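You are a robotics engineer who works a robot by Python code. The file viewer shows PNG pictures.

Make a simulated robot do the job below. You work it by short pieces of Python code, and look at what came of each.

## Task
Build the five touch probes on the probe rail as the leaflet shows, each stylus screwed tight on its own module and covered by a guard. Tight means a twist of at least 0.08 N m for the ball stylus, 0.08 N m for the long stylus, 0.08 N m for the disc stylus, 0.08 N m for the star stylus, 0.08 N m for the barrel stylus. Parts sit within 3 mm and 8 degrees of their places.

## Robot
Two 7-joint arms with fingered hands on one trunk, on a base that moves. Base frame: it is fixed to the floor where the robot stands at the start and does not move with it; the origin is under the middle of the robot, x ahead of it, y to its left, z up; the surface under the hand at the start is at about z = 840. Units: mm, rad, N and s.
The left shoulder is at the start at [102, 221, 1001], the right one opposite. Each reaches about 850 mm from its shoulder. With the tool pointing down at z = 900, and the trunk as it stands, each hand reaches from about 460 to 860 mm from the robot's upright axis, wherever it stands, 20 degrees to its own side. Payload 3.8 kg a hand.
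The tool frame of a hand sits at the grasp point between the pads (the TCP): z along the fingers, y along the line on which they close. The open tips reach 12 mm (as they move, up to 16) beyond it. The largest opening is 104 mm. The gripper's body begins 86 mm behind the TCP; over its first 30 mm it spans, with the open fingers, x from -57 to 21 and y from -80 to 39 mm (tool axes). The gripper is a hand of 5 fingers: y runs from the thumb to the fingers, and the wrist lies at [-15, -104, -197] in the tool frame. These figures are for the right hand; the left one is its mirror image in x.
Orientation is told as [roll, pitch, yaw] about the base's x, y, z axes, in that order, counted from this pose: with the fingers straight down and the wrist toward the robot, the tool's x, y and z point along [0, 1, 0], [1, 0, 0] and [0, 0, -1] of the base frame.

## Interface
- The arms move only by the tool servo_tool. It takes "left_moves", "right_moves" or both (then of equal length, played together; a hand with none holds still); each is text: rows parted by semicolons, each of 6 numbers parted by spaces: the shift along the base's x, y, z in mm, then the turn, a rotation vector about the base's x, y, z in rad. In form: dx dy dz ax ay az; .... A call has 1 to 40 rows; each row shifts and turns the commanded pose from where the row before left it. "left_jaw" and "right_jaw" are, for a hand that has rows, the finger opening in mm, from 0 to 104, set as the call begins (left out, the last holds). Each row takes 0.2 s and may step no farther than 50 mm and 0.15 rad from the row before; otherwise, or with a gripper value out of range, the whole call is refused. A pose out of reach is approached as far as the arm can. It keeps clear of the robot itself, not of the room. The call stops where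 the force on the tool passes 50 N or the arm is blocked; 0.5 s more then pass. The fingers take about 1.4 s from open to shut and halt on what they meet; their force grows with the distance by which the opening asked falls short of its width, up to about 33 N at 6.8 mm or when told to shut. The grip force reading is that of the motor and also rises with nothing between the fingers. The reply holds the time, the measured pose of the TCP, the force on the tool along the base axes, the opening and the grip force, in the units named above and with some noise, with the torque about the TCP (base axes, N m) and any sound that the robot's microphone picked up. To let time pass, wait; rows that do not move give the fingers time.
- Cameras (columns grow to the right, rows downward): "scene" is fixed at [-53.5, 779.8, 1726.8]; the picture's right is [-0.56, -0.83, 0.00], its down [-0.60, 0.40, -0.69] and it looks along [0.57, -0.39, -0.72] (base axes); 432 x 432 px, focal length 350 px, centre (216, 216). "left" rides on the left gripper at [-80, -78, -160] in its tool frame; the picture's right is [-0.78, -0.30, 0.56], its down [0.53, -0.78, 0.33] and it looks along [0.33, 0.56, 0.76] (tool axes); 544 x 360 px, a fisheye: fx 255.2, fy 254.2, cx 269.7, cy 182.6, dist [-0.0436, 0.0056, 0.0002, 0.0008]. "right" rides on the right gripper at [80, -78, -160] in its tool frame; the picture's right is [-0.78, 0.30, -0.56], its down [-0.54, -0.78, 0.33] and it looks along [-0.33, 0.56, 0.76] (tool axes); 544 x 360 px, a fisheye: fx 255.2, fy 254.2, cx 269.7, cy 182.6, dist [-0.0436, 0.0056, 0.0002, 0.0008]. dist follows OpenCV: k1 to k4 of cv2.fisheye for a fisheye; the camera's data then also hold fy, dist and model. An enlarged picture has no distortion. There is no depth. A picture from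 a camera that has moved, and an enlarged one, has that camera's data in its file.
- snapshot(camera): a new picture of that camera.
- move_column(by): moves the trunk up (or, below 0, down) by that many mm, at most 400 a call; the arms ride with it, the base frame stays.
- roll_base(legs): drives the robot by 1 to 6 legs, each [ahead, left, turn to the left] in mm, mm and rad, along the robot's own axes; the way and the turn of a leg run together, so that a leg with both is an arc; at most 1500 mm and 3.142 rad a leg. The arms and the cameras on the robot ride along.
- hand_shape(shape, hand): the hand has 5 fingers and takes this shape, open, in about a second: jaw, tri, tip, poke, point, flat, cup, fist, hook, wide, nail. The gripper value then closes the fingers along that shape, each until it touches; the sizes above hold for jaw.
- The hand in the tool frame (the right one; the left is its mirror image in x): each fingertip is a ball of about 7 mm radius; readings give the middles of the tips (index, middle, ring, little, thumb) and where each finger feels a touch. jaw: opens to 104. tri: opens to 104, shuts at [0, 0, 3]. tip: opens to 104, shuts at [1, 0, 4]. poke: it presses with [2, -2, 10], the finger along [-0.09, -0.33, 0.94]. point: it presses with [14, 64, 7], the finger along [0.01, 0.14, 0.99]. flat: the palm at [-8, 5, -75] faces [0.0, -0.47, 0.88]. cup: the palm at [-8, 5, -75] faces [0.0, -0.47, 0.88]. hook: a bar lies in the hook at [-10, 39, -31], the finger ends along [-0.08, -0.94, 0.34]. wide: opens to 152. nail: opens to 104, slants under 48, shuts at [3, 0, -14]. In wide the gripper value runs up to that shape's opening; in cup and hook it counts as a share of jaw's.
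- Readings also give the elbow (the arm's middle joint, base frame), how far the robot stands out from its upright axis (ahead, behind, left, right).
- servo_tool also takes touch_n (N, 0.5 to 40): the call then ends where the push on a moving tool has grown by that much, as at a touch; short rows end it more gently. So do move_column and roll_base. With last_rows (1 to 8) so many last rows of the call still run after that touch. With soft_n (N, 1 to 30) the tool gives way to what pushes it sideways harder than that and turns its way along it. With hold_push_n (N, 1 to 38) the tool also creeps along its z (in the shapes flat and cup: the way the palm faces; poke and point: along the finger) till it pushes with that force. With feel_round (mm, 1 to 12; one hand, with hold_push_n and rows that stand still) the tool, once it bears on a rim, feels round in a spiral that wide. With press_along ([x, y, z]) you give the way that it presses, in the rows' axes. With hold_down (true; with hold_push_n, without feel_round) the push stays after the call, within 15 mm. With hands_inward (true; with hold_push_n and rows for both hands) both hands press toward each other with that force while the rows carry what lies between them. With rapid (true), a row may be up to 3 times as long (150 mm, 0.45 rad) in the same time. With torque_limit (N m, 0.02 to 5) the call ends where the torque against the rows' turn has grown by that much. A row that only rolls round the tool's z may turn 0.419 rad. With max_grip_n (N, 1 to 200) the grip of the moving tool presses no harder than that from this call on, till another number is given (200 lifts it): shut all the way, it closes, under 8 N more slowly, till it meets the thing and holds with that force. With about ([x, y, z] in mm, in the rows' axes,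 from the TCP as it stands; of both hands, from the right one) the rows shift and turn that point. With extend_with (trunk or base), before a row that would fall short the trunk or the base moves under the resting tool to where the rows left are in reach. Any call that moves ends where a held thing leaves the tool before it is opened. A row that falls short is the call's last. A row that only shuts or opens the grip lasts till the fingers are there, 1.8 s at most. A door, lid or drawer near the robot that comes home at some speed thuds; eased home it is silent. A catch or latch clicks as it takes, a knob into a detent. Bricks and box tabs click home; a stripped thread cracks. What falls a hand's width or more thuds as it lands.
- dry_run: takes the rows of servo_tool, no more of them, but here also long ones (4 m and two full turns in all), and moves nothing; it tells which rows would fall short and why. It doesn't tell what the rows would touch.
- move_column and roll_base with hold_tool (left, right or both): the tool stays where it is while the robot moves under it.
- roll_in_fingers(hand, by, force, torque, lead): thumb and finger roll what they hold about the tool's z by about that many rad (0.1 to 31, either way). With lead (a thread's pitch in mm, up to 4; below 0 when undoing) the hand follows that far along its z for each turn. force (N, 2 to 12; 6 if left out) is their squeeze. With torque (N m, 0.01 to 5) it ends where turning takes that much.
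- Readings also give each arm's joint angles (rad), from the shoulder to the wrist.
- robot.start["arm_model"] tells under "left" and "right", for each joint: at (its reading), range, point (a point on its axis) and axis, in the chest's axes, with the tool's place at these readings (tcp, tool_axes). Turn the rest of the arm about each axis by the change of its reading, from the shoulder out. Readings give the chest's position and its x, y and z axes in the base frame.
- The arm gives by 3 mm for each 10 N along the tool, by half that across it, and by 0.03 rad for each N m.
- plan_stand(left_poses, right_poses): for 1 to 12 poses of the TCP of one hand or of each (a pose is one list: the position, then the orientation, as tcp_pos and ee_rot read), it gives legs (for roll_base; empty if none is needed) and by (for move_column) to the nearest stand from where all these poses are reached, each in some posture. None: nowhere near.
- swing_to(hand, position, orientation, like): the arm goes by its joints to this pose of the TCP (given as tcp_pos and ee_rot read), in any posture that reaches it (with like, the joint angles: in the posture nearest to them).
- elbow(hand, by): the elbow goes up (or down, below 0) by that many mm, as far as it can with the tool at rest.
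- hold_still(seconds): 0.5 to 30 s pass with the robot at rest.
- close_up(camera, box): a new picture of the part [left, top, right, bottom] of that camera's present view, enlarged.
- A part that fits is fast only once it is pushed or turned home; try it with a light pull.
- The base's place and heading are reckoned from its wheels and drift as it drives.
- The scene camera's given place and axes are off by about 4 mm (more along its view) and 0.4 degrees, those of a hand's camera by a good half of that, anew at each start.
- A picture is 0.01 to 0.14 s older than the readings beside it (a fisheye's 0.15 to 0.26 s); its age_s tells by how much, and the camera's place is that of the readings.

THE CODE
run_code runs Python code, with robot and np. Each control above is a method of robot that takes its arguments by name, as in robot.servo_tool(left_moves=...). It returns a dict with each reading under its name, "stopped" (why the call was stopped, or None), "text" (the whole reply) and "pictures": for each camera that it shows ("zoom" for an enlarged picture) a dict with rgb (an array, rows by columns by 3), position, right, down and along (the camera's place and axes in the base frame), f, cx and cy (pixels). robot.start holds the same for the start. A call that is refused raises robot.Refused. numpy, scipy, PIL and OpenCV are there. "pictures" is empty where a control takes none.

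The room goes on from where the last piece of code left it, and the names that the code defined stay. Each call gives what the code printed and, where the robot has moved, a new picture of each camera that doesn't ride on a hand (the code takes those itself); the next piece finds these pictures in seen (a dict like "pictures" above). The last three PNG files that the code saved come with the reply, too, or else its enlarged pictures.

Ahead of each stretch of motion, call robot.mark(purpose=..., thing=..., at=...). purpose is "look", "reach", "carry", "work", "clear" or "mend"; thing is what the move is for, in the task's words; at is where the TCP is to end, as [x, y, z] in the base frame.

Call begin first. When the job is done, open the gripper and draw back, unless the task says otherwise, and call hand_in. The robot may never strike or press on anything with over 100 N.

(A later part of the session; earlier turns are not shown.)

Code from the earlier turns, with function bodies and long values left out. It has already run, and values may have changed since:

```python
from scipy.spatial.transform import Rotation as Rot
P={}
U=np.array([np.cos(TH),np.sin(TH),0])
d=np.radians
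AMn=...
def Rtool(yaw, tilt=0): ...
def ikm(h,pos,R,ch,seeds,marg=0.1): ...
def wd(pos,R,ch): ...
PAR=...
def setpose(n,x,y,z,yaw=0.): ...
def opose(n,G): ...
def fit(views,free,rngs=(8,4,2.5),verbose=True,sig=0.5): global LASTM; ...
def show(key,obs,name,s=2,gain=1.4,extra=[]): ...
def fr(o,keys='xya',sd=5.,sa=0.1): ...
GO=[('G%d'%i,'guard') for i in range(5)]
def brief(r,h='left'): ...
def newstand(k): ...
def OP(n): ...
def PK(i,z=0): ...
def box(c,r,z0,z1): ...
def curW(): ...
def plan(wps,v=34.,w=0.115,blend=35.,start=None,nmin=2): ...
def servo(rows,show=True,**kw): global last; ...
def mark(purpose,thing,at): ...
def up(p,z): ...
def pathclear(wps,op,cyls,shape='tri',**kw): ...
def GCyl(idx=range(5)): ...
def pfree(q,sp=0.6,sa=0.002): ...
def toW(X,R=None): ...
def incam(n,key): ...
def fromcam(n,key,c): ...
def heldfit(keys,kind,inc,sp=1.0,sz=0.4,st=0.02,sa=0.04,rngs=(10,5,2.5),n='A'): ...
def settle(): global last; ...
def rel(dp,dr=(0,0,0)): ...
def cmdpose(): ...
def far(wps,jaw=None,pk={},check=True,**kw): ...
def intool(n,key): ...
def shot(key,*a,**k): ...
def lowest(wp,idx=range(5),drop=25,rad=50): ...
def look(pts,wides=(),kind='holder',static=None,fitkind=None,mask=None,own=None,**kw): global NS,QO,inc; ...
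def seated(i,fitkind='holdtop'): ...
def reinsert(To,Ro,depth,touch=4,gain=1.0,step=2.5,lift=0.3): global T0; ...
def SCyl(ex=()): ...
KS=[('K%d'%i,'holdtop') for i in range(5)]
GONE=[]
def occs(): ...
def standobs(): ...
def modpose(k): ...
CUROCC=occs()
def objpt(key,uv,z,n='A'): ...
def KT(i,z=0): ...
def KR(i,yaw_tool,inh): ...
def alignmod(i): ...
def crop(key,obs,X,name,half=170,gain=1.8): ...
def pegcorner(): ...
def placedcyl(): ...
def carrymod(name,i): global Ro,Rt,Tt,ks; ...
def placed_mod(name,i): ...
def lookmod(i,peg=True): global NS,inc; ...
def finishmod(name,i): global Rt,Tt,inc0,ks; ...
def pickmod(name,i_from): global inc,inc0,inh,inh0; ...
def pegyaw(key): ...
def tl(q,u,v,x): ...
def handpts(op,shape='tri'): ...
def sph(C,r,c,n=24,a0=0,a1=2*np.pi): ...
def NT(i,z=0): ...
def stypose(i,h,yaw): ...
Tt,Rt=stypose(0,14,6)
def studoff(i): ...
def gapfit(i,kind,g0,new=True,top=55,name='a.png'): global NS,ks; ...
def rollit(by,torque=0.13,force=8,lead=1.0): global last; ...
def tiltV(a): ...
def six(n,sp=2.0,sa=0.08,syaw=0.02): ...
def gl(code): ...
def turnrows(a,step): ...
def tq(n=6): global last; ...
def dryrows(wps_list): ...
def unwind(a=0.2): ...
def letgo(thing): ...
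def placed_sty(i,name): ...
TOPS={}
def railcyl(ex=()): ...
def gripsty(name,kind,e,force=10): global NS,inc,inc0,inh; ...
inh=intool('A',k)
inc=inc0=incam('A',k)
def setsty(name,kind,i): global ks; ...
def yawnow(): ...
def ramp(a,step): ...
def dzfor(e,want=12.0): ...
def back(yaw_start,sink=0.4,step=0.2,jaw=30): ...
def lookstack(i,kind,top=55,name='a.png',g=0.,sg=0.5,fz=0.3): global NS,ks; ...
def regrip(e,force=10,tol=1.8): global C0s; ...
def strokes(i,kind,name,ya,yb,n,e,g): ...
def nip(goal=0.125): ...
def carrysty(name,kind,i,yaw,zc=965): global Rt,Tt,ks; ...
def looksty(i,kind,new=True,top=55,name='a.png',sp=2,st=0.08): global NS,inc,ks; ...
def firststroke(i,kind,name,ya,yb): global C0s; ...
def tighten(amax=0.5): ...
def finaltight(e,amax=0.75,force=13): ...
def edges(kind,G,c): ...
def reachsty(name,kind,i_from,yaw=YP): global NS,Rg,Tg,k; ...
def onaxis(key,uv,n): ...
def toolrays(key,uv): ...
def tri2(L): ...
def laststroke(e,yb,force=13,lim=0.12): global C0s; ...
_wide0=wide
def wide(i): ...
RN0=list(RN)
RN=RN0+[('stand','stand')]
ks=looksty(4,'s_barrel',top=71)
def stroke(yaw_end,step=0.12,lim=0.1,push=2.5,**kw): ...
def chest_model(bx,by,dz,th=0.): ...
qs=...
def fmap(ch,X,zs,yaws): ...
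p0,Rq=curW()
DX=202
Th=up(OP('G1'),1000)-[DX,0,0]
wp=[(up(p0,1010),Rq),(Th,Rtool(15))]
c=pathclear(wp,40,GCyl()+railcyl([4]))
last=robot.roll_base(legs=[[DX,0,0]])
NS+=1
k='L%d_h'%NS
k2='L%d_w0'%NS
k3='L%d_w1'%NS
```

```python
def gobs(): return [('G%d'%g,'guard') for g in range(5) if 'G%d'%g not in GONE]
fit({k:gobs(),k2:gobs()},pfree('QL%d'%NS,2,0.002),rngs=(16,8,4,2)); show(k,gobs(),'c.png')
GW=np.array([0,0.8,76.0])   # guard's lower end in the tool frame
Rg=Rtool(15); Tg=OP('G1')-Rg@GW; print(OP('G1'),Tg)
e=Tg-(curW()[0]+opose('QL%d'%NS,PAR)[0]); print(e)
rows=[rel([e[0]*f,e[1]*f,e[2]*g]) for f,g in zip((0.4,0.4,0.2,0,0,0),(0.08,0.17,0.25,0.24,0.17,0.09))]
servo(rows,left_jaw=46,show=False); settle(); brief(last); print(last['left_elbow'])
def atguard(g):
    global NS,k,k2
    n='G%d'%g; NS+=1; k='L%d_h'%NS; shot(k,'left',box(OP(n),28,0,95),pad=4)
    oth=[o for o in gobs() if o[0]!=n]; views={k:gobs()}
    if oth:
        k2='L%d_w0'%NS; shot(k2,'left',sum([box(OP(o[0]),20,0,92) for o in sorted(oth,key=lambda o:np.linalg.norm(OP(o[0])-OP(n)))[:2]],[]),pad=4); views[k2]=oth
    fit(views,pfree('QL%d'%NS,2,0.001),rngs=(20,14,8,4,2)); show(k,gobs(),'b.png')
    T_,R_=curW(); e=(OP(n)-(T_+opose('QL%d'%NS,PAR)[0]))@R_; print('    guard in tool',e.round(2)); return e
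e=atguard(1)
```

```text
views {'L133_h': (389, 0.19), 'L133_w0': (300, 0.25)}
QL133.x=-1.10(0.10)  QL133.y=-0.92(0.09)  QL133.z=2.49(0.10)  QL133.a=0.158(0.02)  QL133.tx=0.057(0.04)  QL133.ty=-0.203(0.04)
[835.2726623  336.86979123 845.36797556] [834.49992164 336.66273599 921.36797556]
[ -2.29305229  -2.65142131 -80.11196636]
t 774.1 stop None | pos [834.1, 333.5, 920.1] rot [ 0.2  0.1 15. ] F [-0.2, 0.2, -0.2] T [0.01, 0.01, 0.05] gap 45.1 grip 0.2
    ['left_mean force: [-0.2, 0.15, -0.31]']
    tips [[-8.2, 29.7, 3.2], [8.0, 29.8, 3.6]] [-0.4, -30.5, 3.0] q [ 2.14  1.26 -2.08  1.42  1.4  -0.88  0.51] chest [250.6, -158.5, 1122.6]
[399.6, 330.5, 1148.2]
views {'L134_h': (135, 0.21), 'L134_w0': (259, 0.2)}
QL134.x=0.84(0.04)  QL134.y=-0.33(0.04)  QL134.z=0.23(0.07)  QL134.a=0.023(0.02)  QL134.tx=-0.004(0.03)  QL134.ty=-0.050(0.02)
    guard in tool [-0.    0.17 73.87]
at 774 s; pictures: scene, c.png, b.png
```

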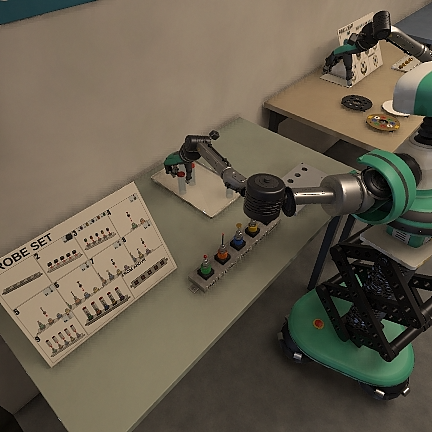

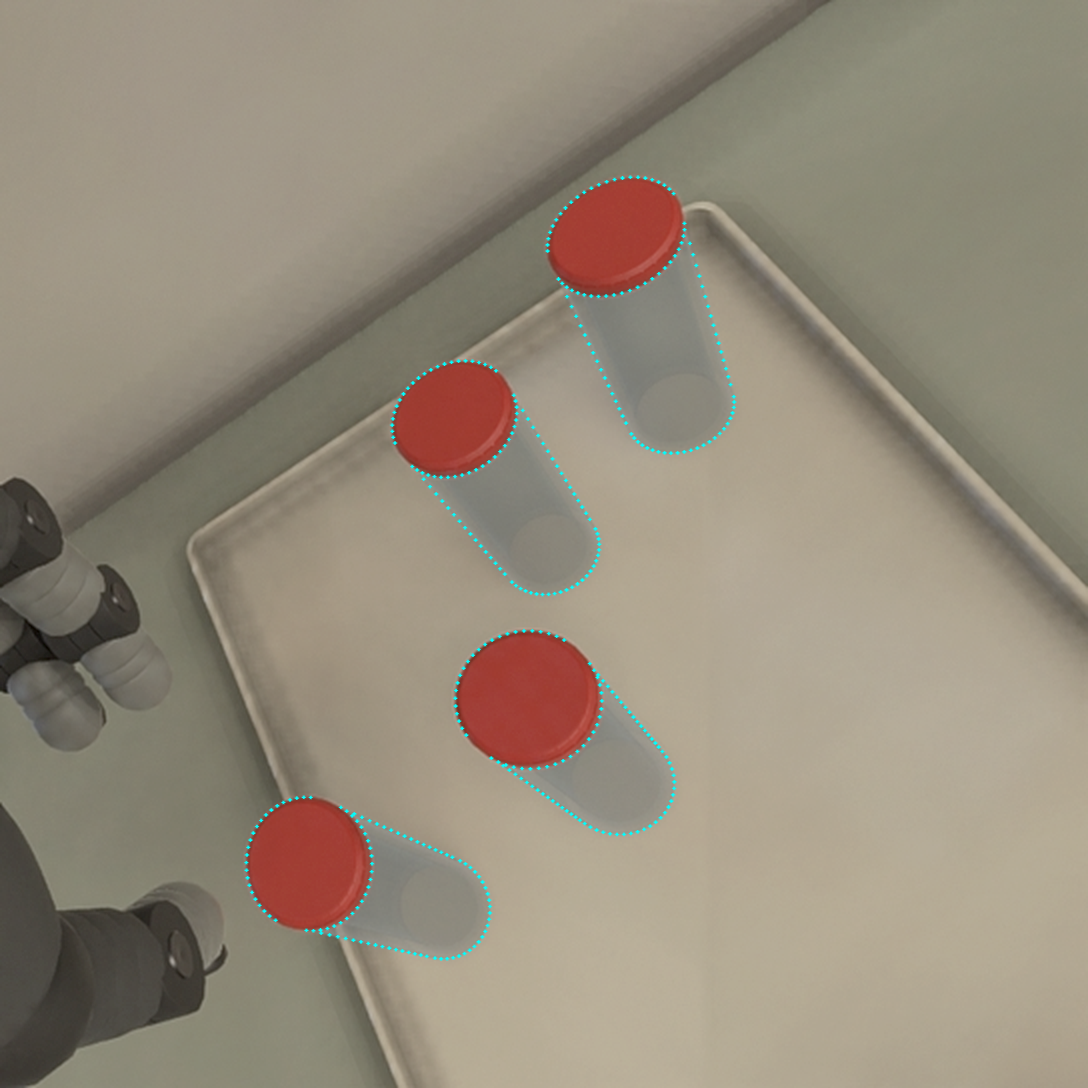

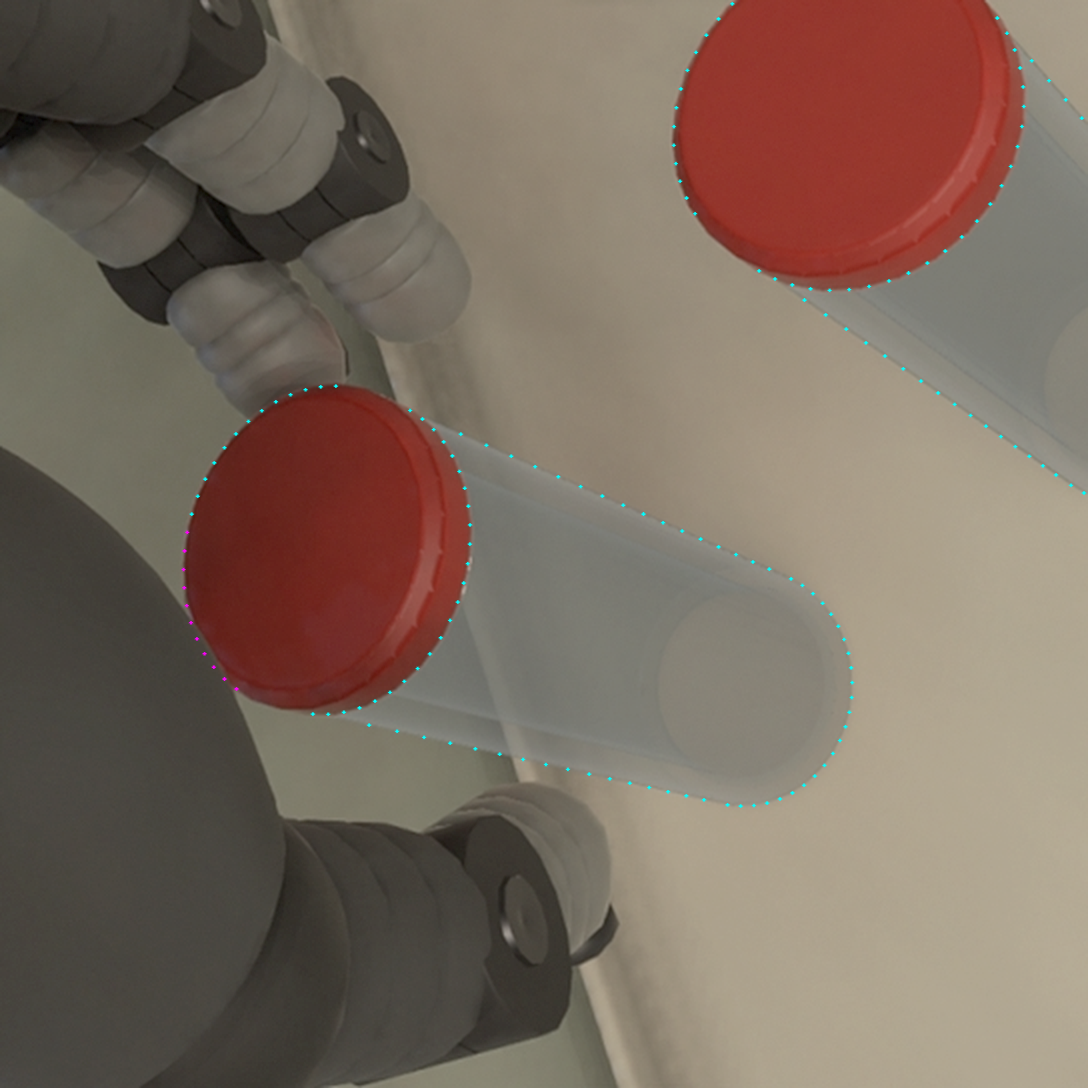

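```python
def gripguard(g,e,force=9):
    global NS,inh,inc,inc0,k
    n='G%d'%g; dd=curW()[1]@(e-GW); dd[2]=0 if abs(dd[2])<3.5 else dd[2]
    if np.abs(dd).max()>1.2: servo([rel(dd)],show=False,left_jaw=38)
    GONE.append(n); CUROCC.clear(); CUROCC.update(occs())
    servo(np.zeros((1,6)),left_jaw=0,max_grip_n=force,show=False); settle(); brief(last)
    NS+=1; k='L%d_h'%NS; shot(k,'left',box(OP(n),28,0,95),pad=4)
    setpose('A',*(OP(n)),0.); PAR['A.z']=curW()[0][2]-(e[2]-(-dd[2]))
    PAR['A.x'],PAR['A.y']=(curW()[0]+curW()[1]@GW)[:2]
    fit({k:[('A','guard')]},{**fr('A','xy',2.0),'A.z':(None,1.5),'A.tx':(0,0.04),'A.ty':(0,0.04)},rngs=(24,18,14,10,6,4,2))
    show(k,[('A','guard')],'a.png'); inh=intool('A',k); inc=inc0=incam('A',k); print('    in tool',inh[0].round(2),'axis',inh[1][:,2].round(3))
gripguard(1,e)
```

```text
t 776.3 stop None | pos [834.1, 333.5, 920.0] rot [ 0.3  0.1 15. ] F [-0.6, -0.2, -0.5] T [0.01, 0.0, 0.02] gap 20.7 grip 8.7
    ['left_mean force: [0.16, -0.15, 0.11]', 'left_touch: [[-5.8, 12.0, 4.1], [6.4, 12.5, 3.8], -, -, [-1.6, -14.0, 3.0]]']
    tips [[-8.8, 15.3, 3.9], [8.9, 17.0, 3.9]] [-0.3, -20.7, 3.3] q [ 2.14  1.26 -2.08  1.42  1.4  -0.88  0.51] chest [250.6, -158.5, 1122.6]
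views {'L135_h': (73, 0.21)}
A.x=834.80(0.08)  A.y=336.66(0.15)  A.z=845.02(0.34)  A.tx=-0.341(0.07)  A.ty=-0.245(0.07)
    in tool [-0.63  0.44 73.77] axis [ 0.013 -0.002 -1.   ]
at 776 s; pictures: scene, a.png
```

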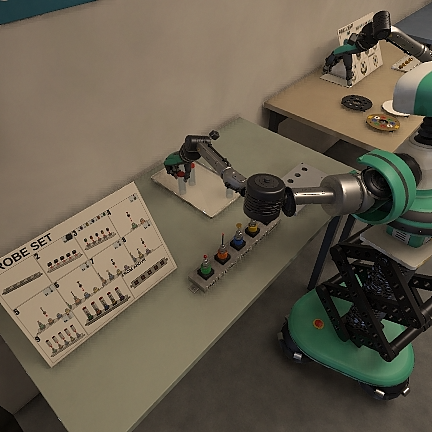

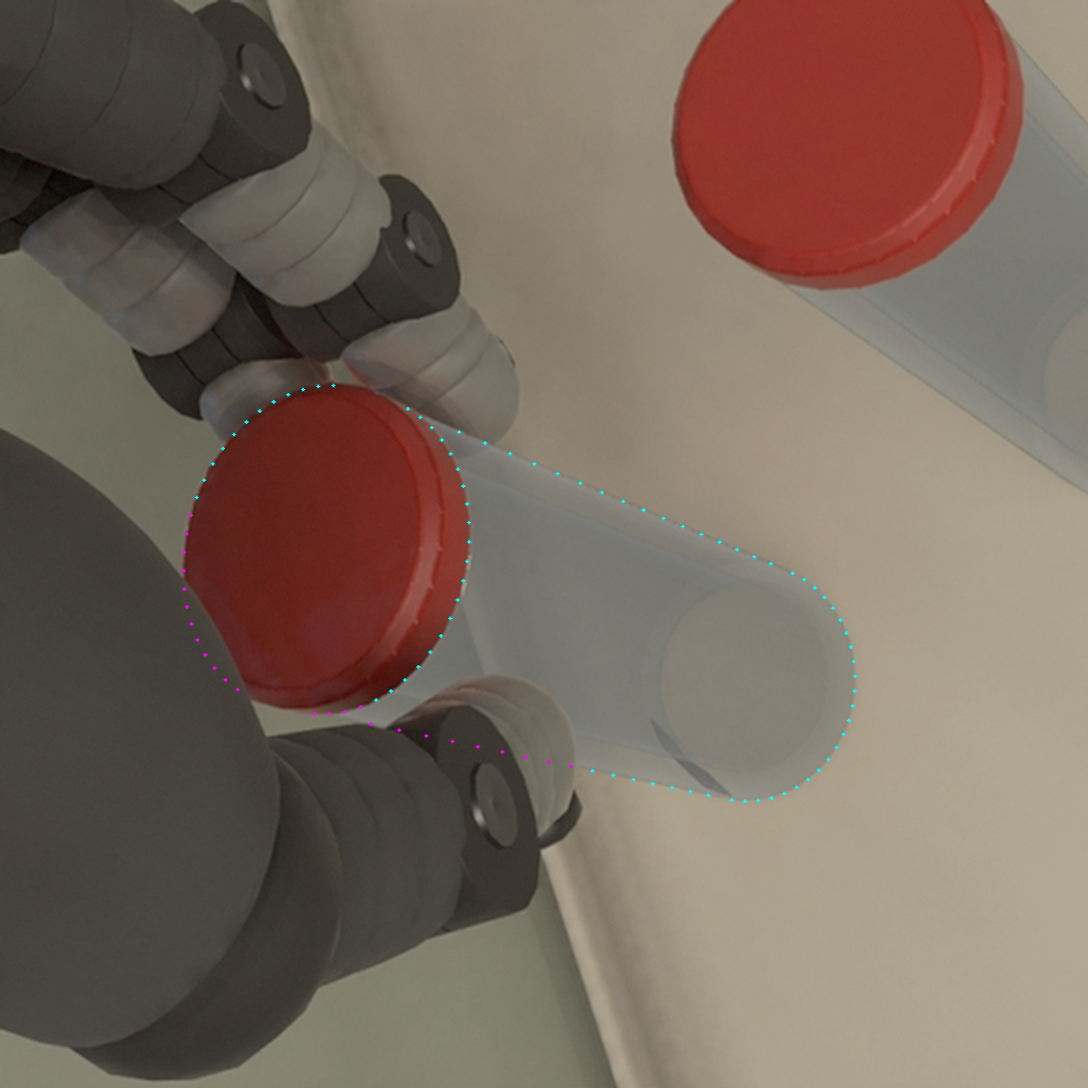

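```python
RN=list(RN0); wide=_wide0
SK=['s_ball','s_long','s_disc','s_star','s_barrel']; STOP=[40.1,71.6,47.2,57.2,56.5]
def CT(i,z=0): return OP('M%d'%i)+[0,0,PAR['col_h']+z]
GDONE=[]
def guardcyl(ex=()): return [(CT(j),15,CT(j)[2]+90.4) for j in GDONE if j not in ex]
def heldclear(wp,cyls):
    rows,Xs,Rw=plan(wp,v=4); out=[]
    for x,r_ in zip(Xs,Rw):
        X,R_=toW(x,r_.as_matrix()); b=X+R_@inh[0]
        out.append([np.hypot(max(np.linalg.norm(b[:2]-c[:2])-rad-14.8,0),max(b[2]-top,0)) for c,rad,top in cyls])
    return np.min(out)
def lookguard(i,name='a.png'):
    global inc,NS,ks
    NS+=1; ks=['L%d_h'%NS,'L%d_w0'%NS,'L%d_w1'%NS,'L%d_z'%NS]; T_,R_=curW(); b=T_+R_@inh[0]
    shot(ks[0],'left',box(b,17,0,92),pad=2); w_=wide(i); shot(ks[1],'left',w_[0]); shot(ks[2],'left',w_[1]); shot(ks[3],'left',box(NT(i),17,-30,25)+box(b,15,0,0),pad=2)
    fromcam('A',ks[0],inc); c0=incam('A',ks[0])
    heldfit([ks[0]],'guard',inc,sp=2.5,sz=0.4,st=0.04,sa=1e-4,rngs=(24,18,14,10,7,5,3,2)); inc=incam('A',ks[0])
    for j in range(5): setpose('K%d'%j,*PK(j)[:2],853.541,PAR['rail.a'])
    M='M%d'%i; K='K%d'%i; PAR['gap']=0.37; PAR[M+'.tx']=PAR[M+'.ty']=0.; PAR[M+'.z']=880.45
    st_=RN+[o for o in KS if o[0]!=K]
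    fit({k_:st_ for k_ in ks[1:]},pfree('QL%d'%NS,1.5,0.001),rngs=(20,14,8,4,2),verbose=False); fromcam('A',ks[0],inc)
    for k_ in ks: P[k_]['solid']={a:b_ for a,b_ in P[k_]['solid'].items() if a!=K} if isinstance(P[k_]['solid'],dict) else [s_ for s_ in P[k_]['solid'] if s_[0]!=K]
    fit({ks[3]:[(M,'m'+SK[i])]},{M+'.x':(None,0.7),M+'.y':(None,0.7)},rngs=(12,8,5,3,2),verbose=False)
    Ta,Ra=opose('A',PAR); o=Ta-CT(i)
    print('    Q',opose('QL%d'%NS,PAR)[0].round(1),'M',(OP(M)-PK(i))[:2].round(1),'guard end - collar',o.round(2),'tilt',np.degrees([PAR['A.tx'],PAR['A.ty']]).round(1))
    show(ks[0],[('A','guard')],'b.png'); show(ks[3],st_+[(M,'m'+SK[i]),('A','guard')],name); return o
def carryguard(i,yaw,via=None):
    global Tt,Rt
    Rt=Rtool(yaw); Tt=NT(i,STOP[i]+8)-Rt@inh[0]; p0,Rq=curW()
    zt=Tt[2]+16; U3=np.r_[U[:2],0]
    wp=[(up(p0,965),Rq)]+(via or [])+[(up(Tt+U3*70,zt),Rt),(up(Tt,zt),Rt),(Tt,Rt)]
    cy=[(OP('G%d'%g),15,935.8) for g in range(5) if 'G%d'%g not in GONE]+railcyl([i])+guardcyl()
    c1=pathclear(wp,30,cy).min(); c2=heldclear(wp,cy); c3=heldclear(wp,[(NT(i),*TOPS[i])]); print('room hand',c1,'guard',round(c2),round(c3)); assert c1>=9 and c2>=12 and c3>=5
    mark('carry','guard',CT(i,74)); far(wp,pk=dict(v=40,blend=25)); print('    elbow',last['left_elbow'])
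    return lookguard(i)
o=carryguard(0,15)
```

```text
room hand 31.0 guard 31 7
t 779.6 stop None | pos [466.7, 471.9, 1032.8] rot [ 0.1  0.  14.6] F [0.3, -0.8, 0.2] T [0.01, 0.03, 0.0] gap 20.7 grip 8.9
    ['left_touch: [[-5.7, 12.5, 3.9], [7.3, 12.2, 3.9], -, -, [-0.8, -14.1, 3.1]]', "left joints allow a turn about the tool's z of: [1.396, -3.665]"]
    tips [[-8.8, 15.3, 3.9], [8.9, 17.0, 3.9]] [-0.3, -20.7, 3.3] q [ 2.47  2.26 -1.46  1.86  1.42 -1.7  -0.22] chest [252.4, -157.8, 1121.8]
    14 rows; err [ 0.28  2.7  -1.37] [-0.01  0.03 -0.35]
    elbow [168.3, 308.1, 1009.4]
views {'L136_h': (65, 0.35)}
A.x=465.77(0.07)  A.y=471.41(0.10)  A.z=956.76(0.23)  A.tx=-1.168(0.06)  A.ty=-0.635(0.05)  A.a=-0.621(0.01)
    slip [ 0.66 -0.36 -0.04]
    Q [ 1.  -1.1  1.2] M [0.  0.1] guard end - collar [ 2.52  0.95 57.17] tilt [-1.2 -0.7]
at 780 s; pictures: scene, b.png, a.png
```

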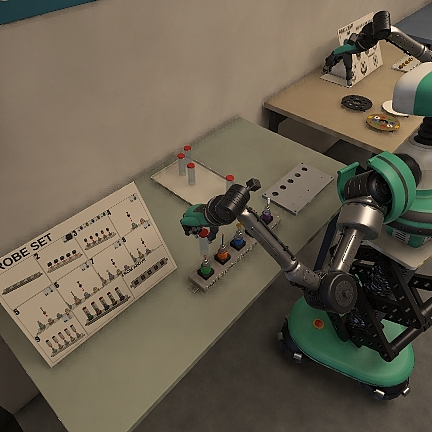

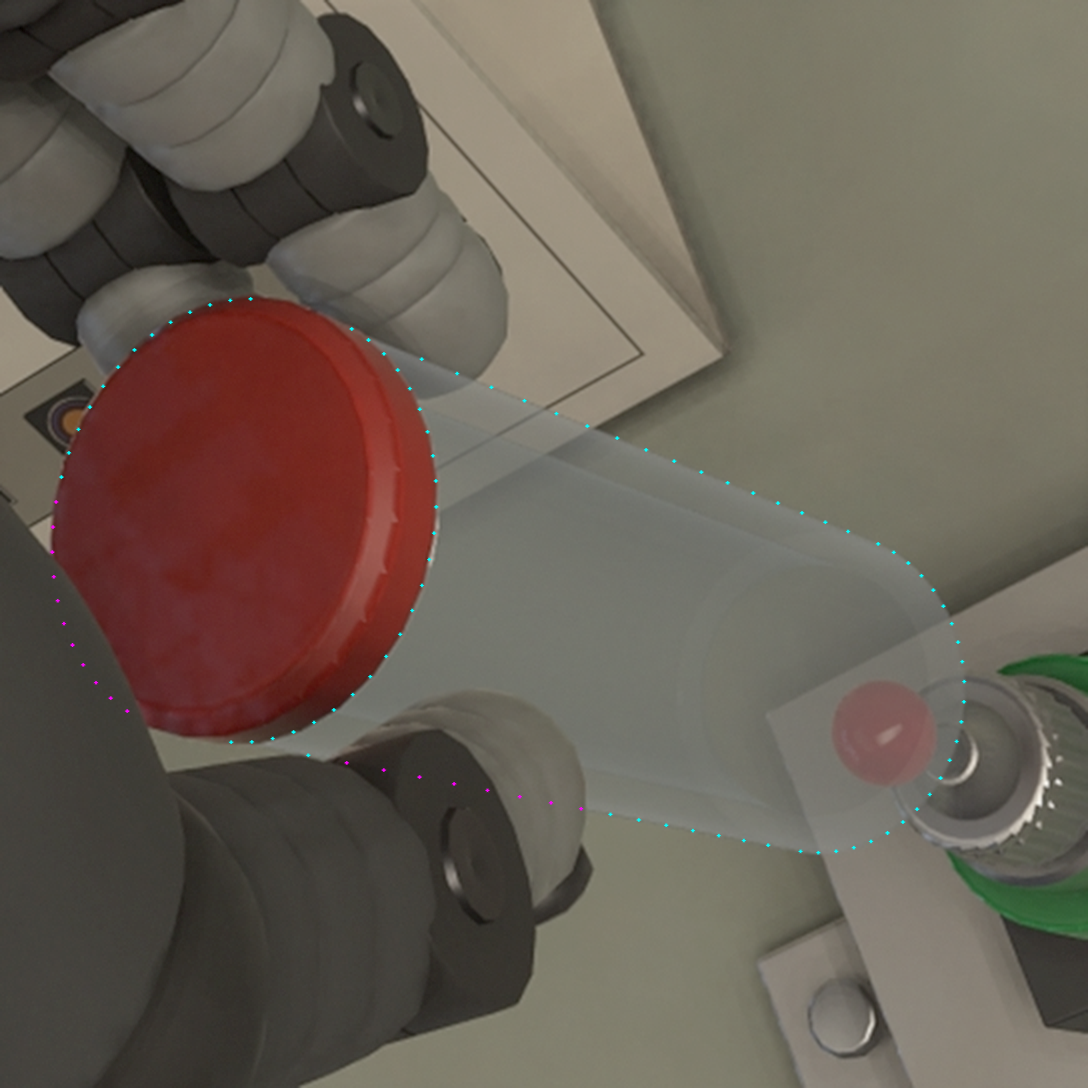

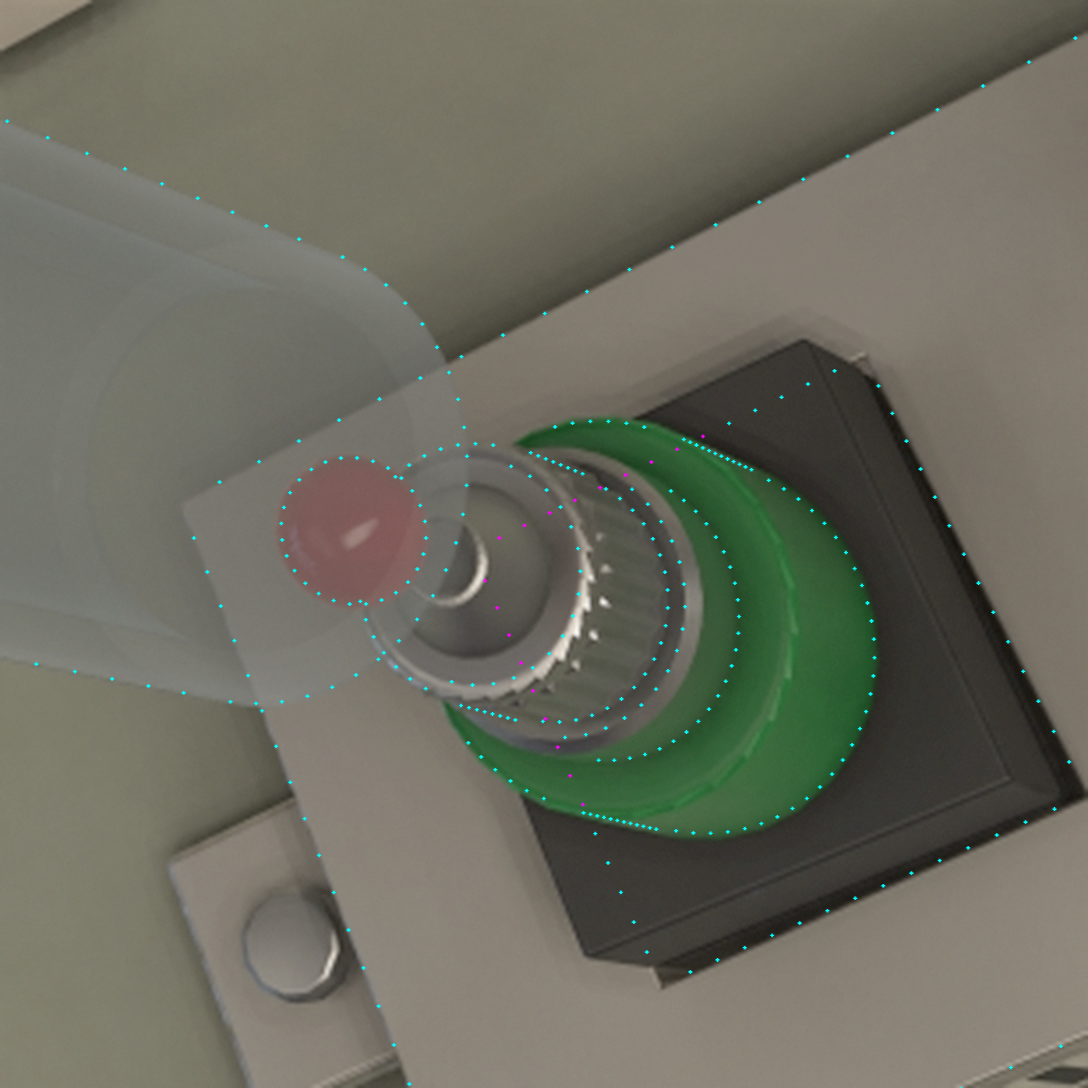

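```python
def gmove(i,h,first=0.25):
    """rows that bring the guard's end upright to h above the collar, side error first"""
    T_,R_=curW(); Ta,Ra=opose('A',PAR); Tq=T_+opose('QL%d'%NS,PAR)[0]
    dR=Rot.align_vectors([[0,0,1]],[Ra[:,2]])[0]; rv=dR.as_rotvec()
    if np.linalg.norm(rv)<d(0.5): dR=Rot.identity(); rv=np.zeros(3)
    dd=CT(i,h)+dR.apply(Tq-Ta)-Tq; return dd,rv
def lowerguard(i,h,pre=3.0,step=9):
    dd,rv=gmove(i,h); rest=-dd[2]-pre; n=max(2,int(np.ceil(rest/step))+1); w=np.ones(n); w[0]=0.6; w[-1]=0.5; w=w/w.sum()*rest
    rows=[rel([dd[0]*0.6,dd[1]*0.6,-pre/2],rv*0.6),rel([dd[0]*0.4,dd[1]*0.4,-pre/2],rv*0.4)]+[rel([0,0,-x]) for x in w]
    servo(rows,show=False); settle(); brief(last); return lookguard(i)
mark('work','guard',CT(0,74)); o=lowerguard(0,28.5)
```

```text
t 782.1 stop None | pos [465.4, 466.9, 1003.8] rot [ 1.   0.3 14.6] F [-0.7, -0.1, -1.3] T [-0.05, 0.0, 0.02] gap 20.4 grip 9.1
    ['left_mean force: [0.1, 0.01, -0.16]', 'left_touch: [[-5.9, 11.8, 3.7], [6.5, 10.7, 3.6], -, -, [-1.3, -14.5, 2.6]]']
    tips [[-8.8, 15.3, 3.9], [8.9, 16.0, 4.4]] [-0.6, -20.2, 3.5] q [ 2.46  2.33 -1.51  1.92  1.4  -1.64 -0.23] chest [252.0, -157.9, 1121.9]
views {'L137_h': (71, 0.19)}
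A.x=463.08(0.07)  A.y=467.82(0.10)  A.z=928.02(0.24)  A.tx=-0.024(0.06)  A.ty=-0.303(0.05)  A.a=-0.393(0.01)
    slip [ 0.02 -0.45  0.23]
    Q [ 1.1 -1.9  1.5] M [-0.1  0. ] guard end - collar [-0.03 -3.35 28.66] tilt [-0.  -0.3]
at 782 s; pictures: scene, b.png, a.png
```

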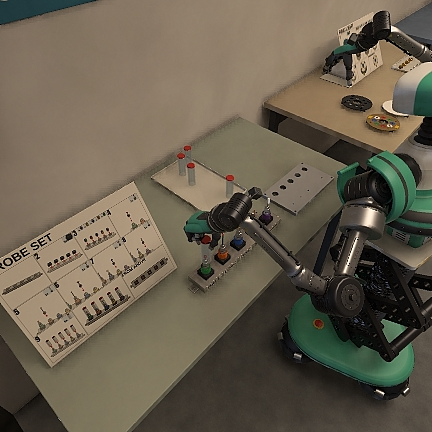

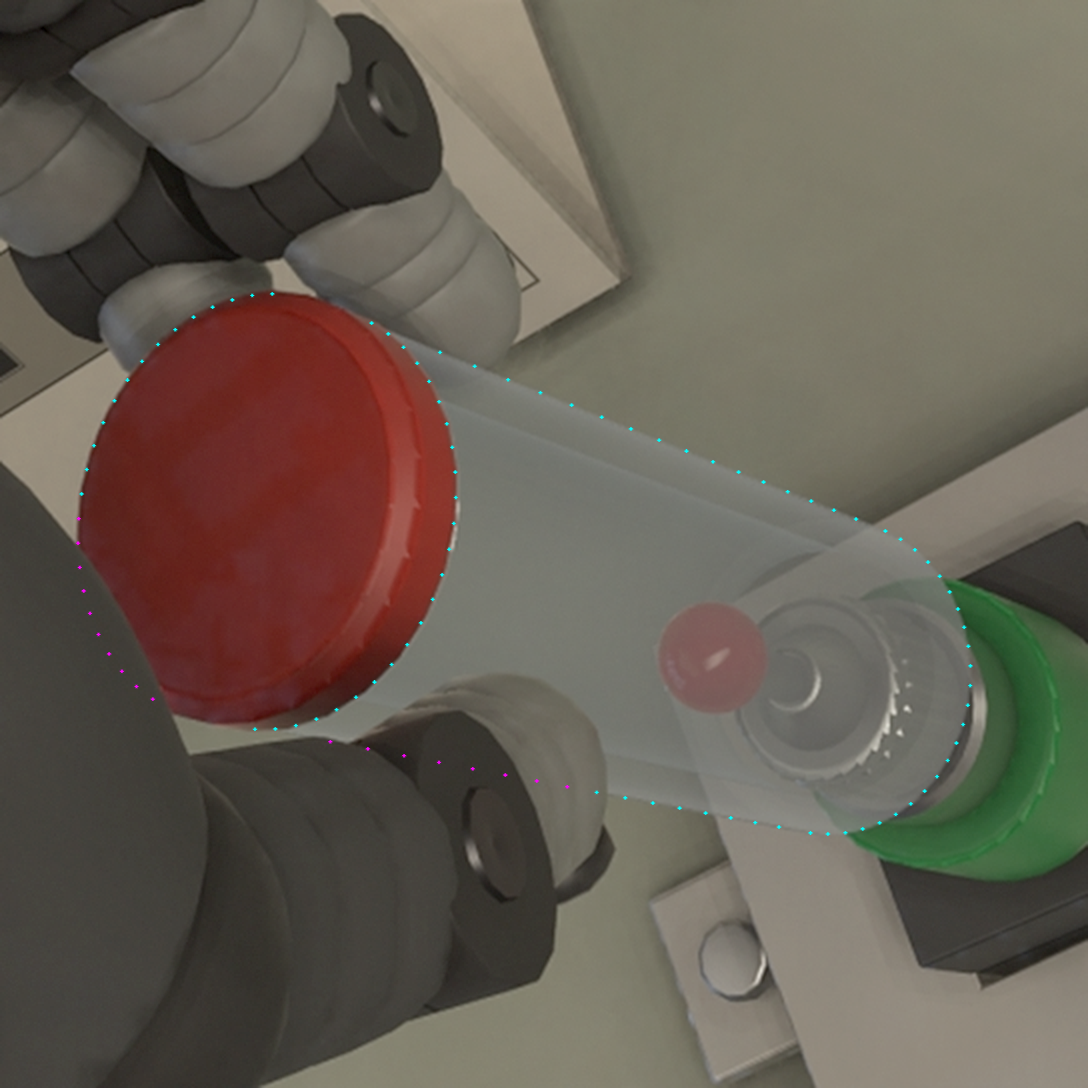

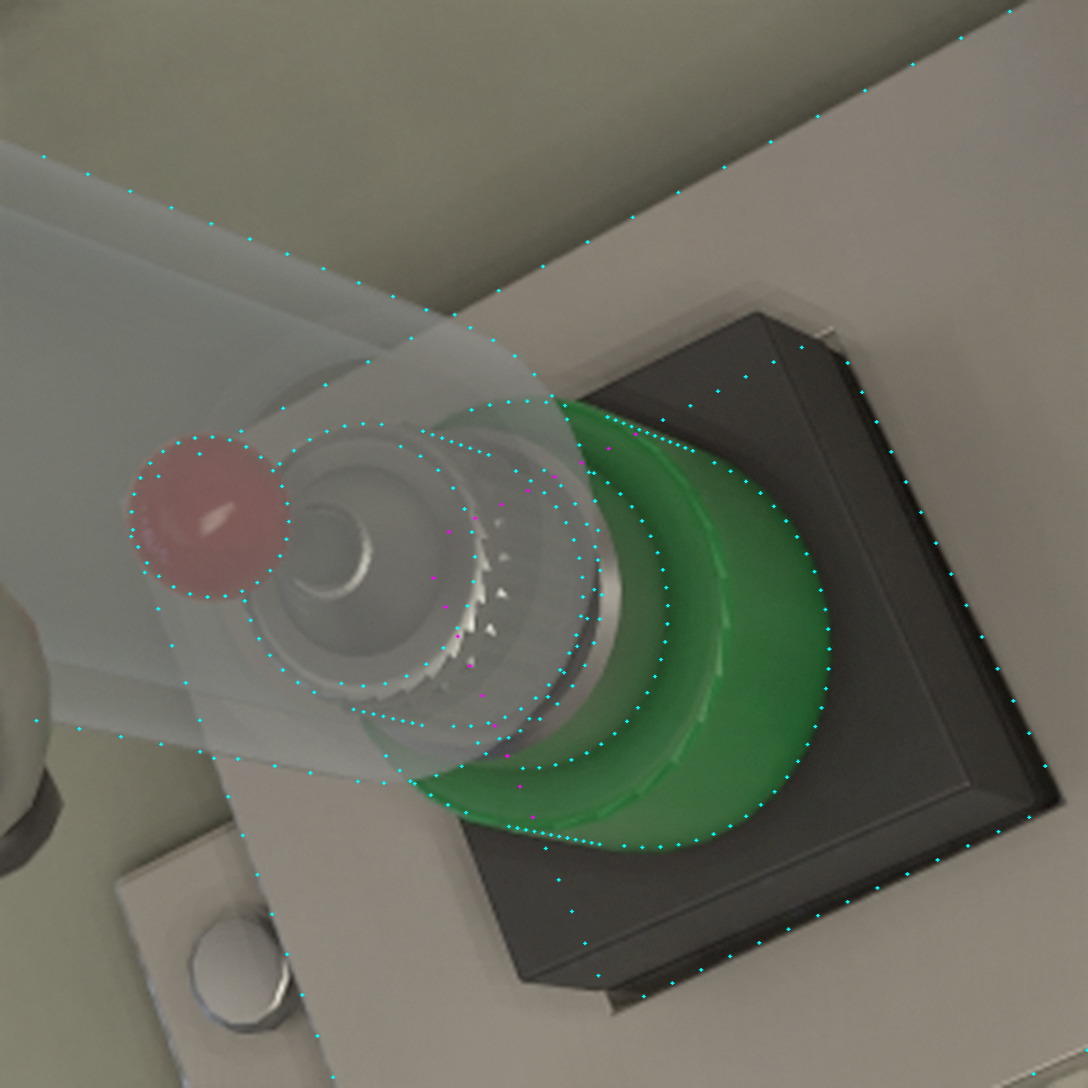

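```python
def overknurl(i,h=12.5,gain=0.85):
    dd,rv=gmove(i,h); dd[:2]*=gain; rest=-dd[2]-1.5; n=int(np.ceil(rest/3.5))
    rows=[rel([dd[0],dd[1],-0.5],rv),rel([0,0,-1.0])]+[rel([0,0,-rest/n])]*n
    servo(rows,touch_n=5,show=False); st=last['stopped']; settle(); print('    stop',st); brief(last); return lookguard(i)
o=overknurl(0)
```

```text
stop None
t 784.5 stop None | pos [462.7, 470.2, 988.4] rot [ 1.1  0.3 14.6] F [-1.0, -0.5, -0.2] T [0.03, 0.02, -0.02] gap 20.3 grip 8.9
    ['left_mean force: [-0.24, -0.33, -0.56]', 'left_touch: [[-5.6, 12.1, 3.6], [6.5, 12.0, 3.8], -, -, [-0.7, -14.8, 2.8]]']
    tips [[-8.8, 15.3, 3.9], [8.9, 16.0, 4.4]] [-0.6, -20.2, 3.5] q [ 2.48  2.36 -1.56  1.93  1.38 -1.61 -0.25] chest [250.4, -158.1, 1123.4]
views {'L138_h': (67, 0.16)}
A.x=462.95(0.07)  A.y=470.64(0.10)  A.z=914.70(0.25)  A.tx=-0.110(0.06)  A.ty=-0.452(0.05)  A.a=-0.549(0.01)
    slip [0.08 0.11 0.04]
    Q [ 0.9 -1.7 -0.3] M [0.1 0. ] guard end - collar [-0.46 -0.34 13.61] tilt [-0.1 -0.5]
at 785 s; pictures: scene, b.png, a.png
```

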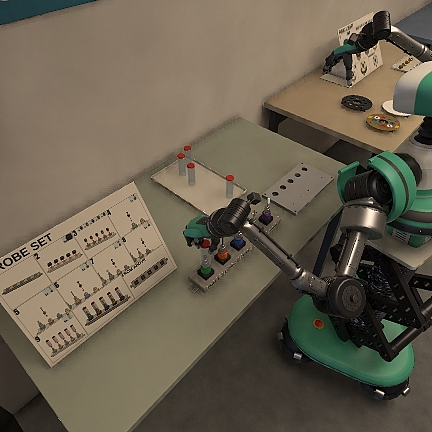

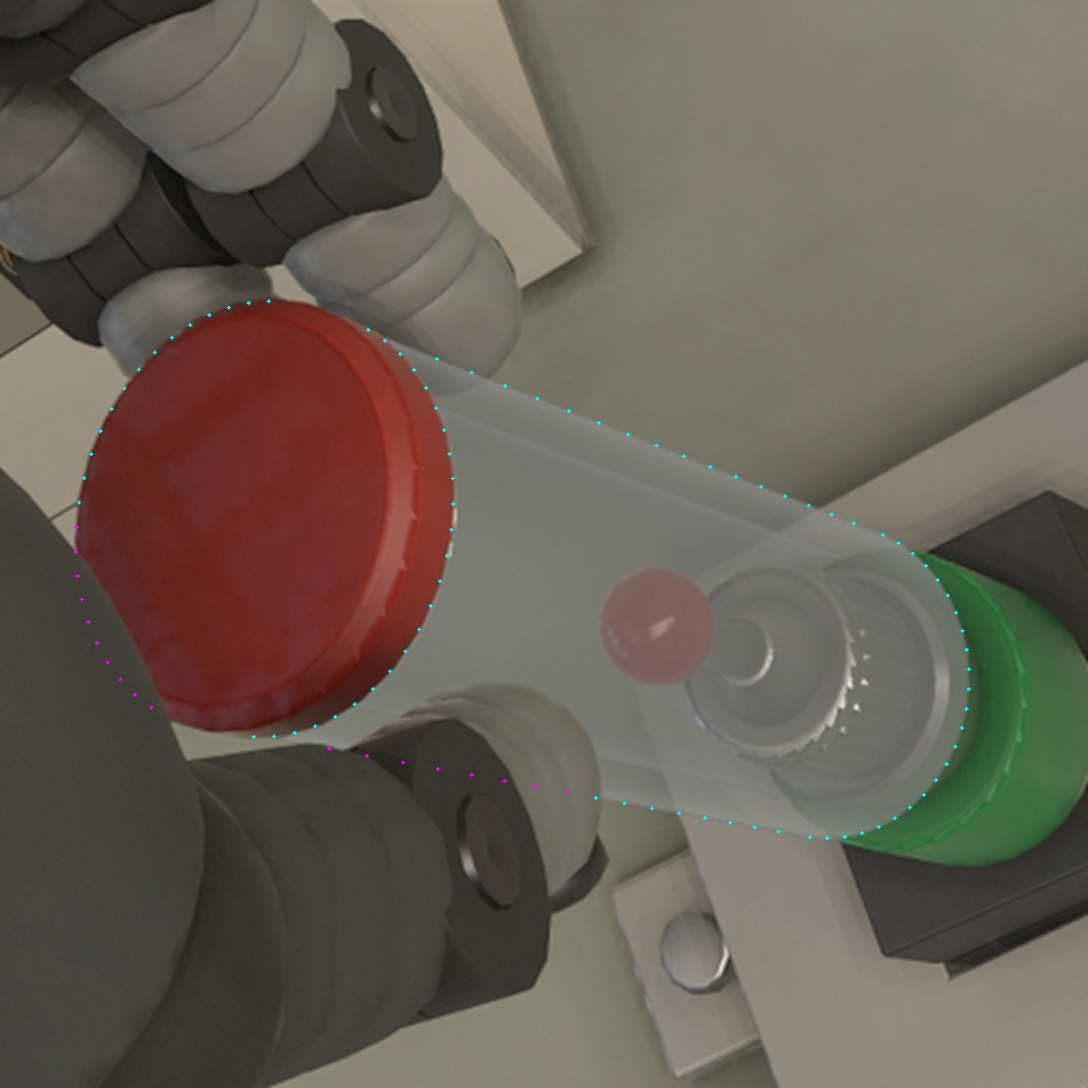

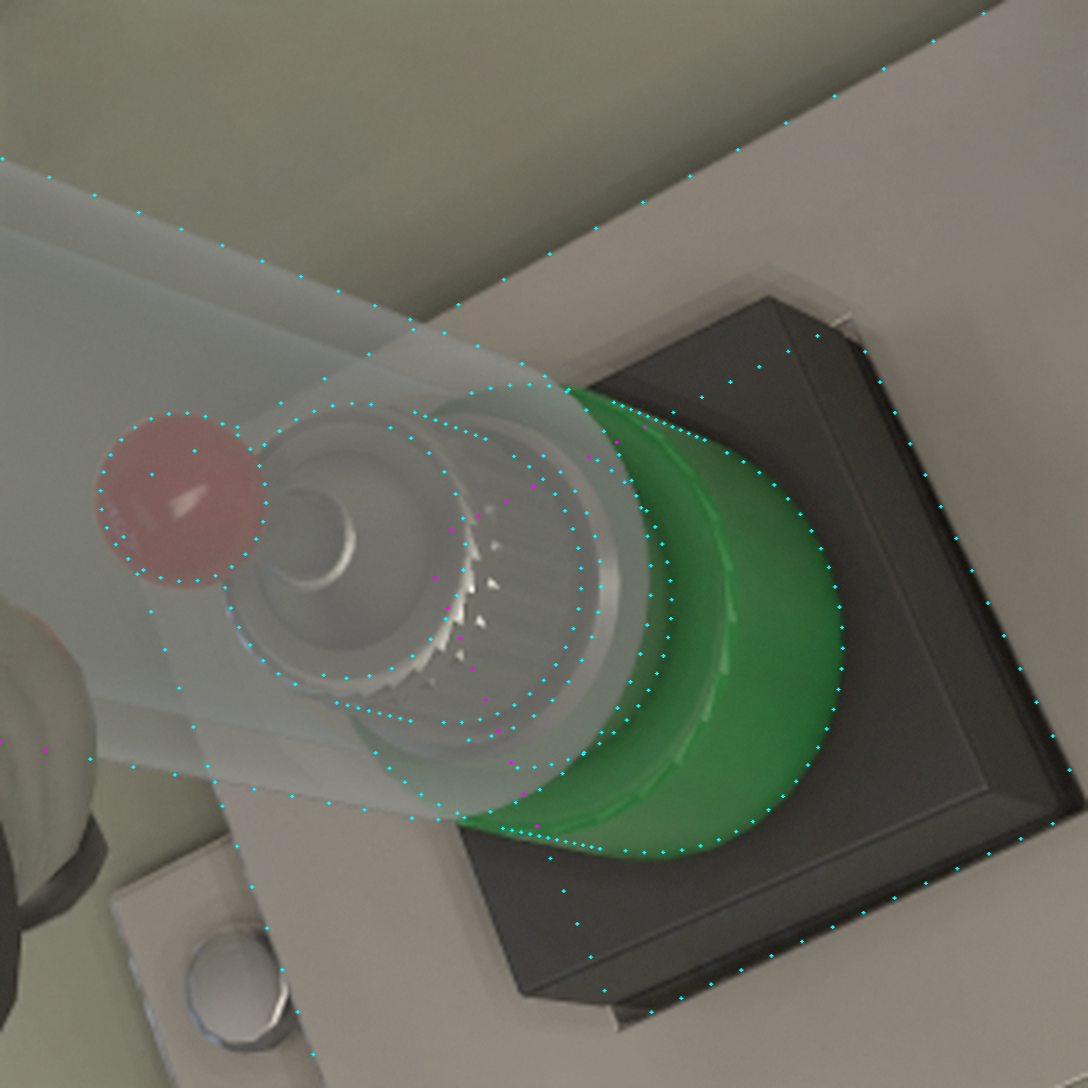

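```python
def seatguard(i,touch=4.5):
    dd,rv=gmove(i,0); rest=-dd[2]+2.0; n=int(np.ceil(rest/1.8))
    rows=[rel([dd[0]*0.8,dd[1]*0.8,-0.5])]+[rel([0,0,-(rest-0.5)/n])]*n
    servo(rows,touch_n=touch,show=False); st=last['stopped']; settle(); print('    stop',st); brief(last); return lookguard(i)
o=seatguard(0); shot('S%d'%NS,'scene',box(NT(0),25,-30,80),name='c.png',minhalf=10,pad=2)
```

```text
stop None
t 787.3 stop None | pos [464.6, 468.6, 974.2] rot [ 1.1  0.3 14.7] F [-0.3, -0.4, 3.9] T [0.02, -0.05, 0.0] gap 23.2 grip 9.2
    ['left_mean force: [-0.01, 0.09, 3.7]', 'left_touch: [[-6.4, 11.5, 3.9], [5.2, 11.8, 2.7], -, -, [0.6, -14.6, 1.1]]']
    tips [[-8.2, 15.8, 4.1], [7.7, 17.2, 3.6]] [-0.4, -20.5, 2.0] q [ 2.47  2.39 -1.59  1.94  1.37 -1.57 -0.26] chest [250.0, -158.1, 1125.1]
views {'L139_h': (57, 0.3)}
A.x=462.17(0.07)  A.y=471.58(0.15)  A.z=899.41(0.28)  A.tx=-0.051(0.09)  A.ty=0.330(0.06)  A.a=-0.538(0.01)
    slip [-0.82  0.46  0.43]
    Q [ 1.7 -1.8  0.8] M [0.3 0. ] guard end - collar [-0.75  0.53 -0.63] tilt [-0.1  0.3]
at 787 s; pictures: scene, b.png, a.png, c.png
```

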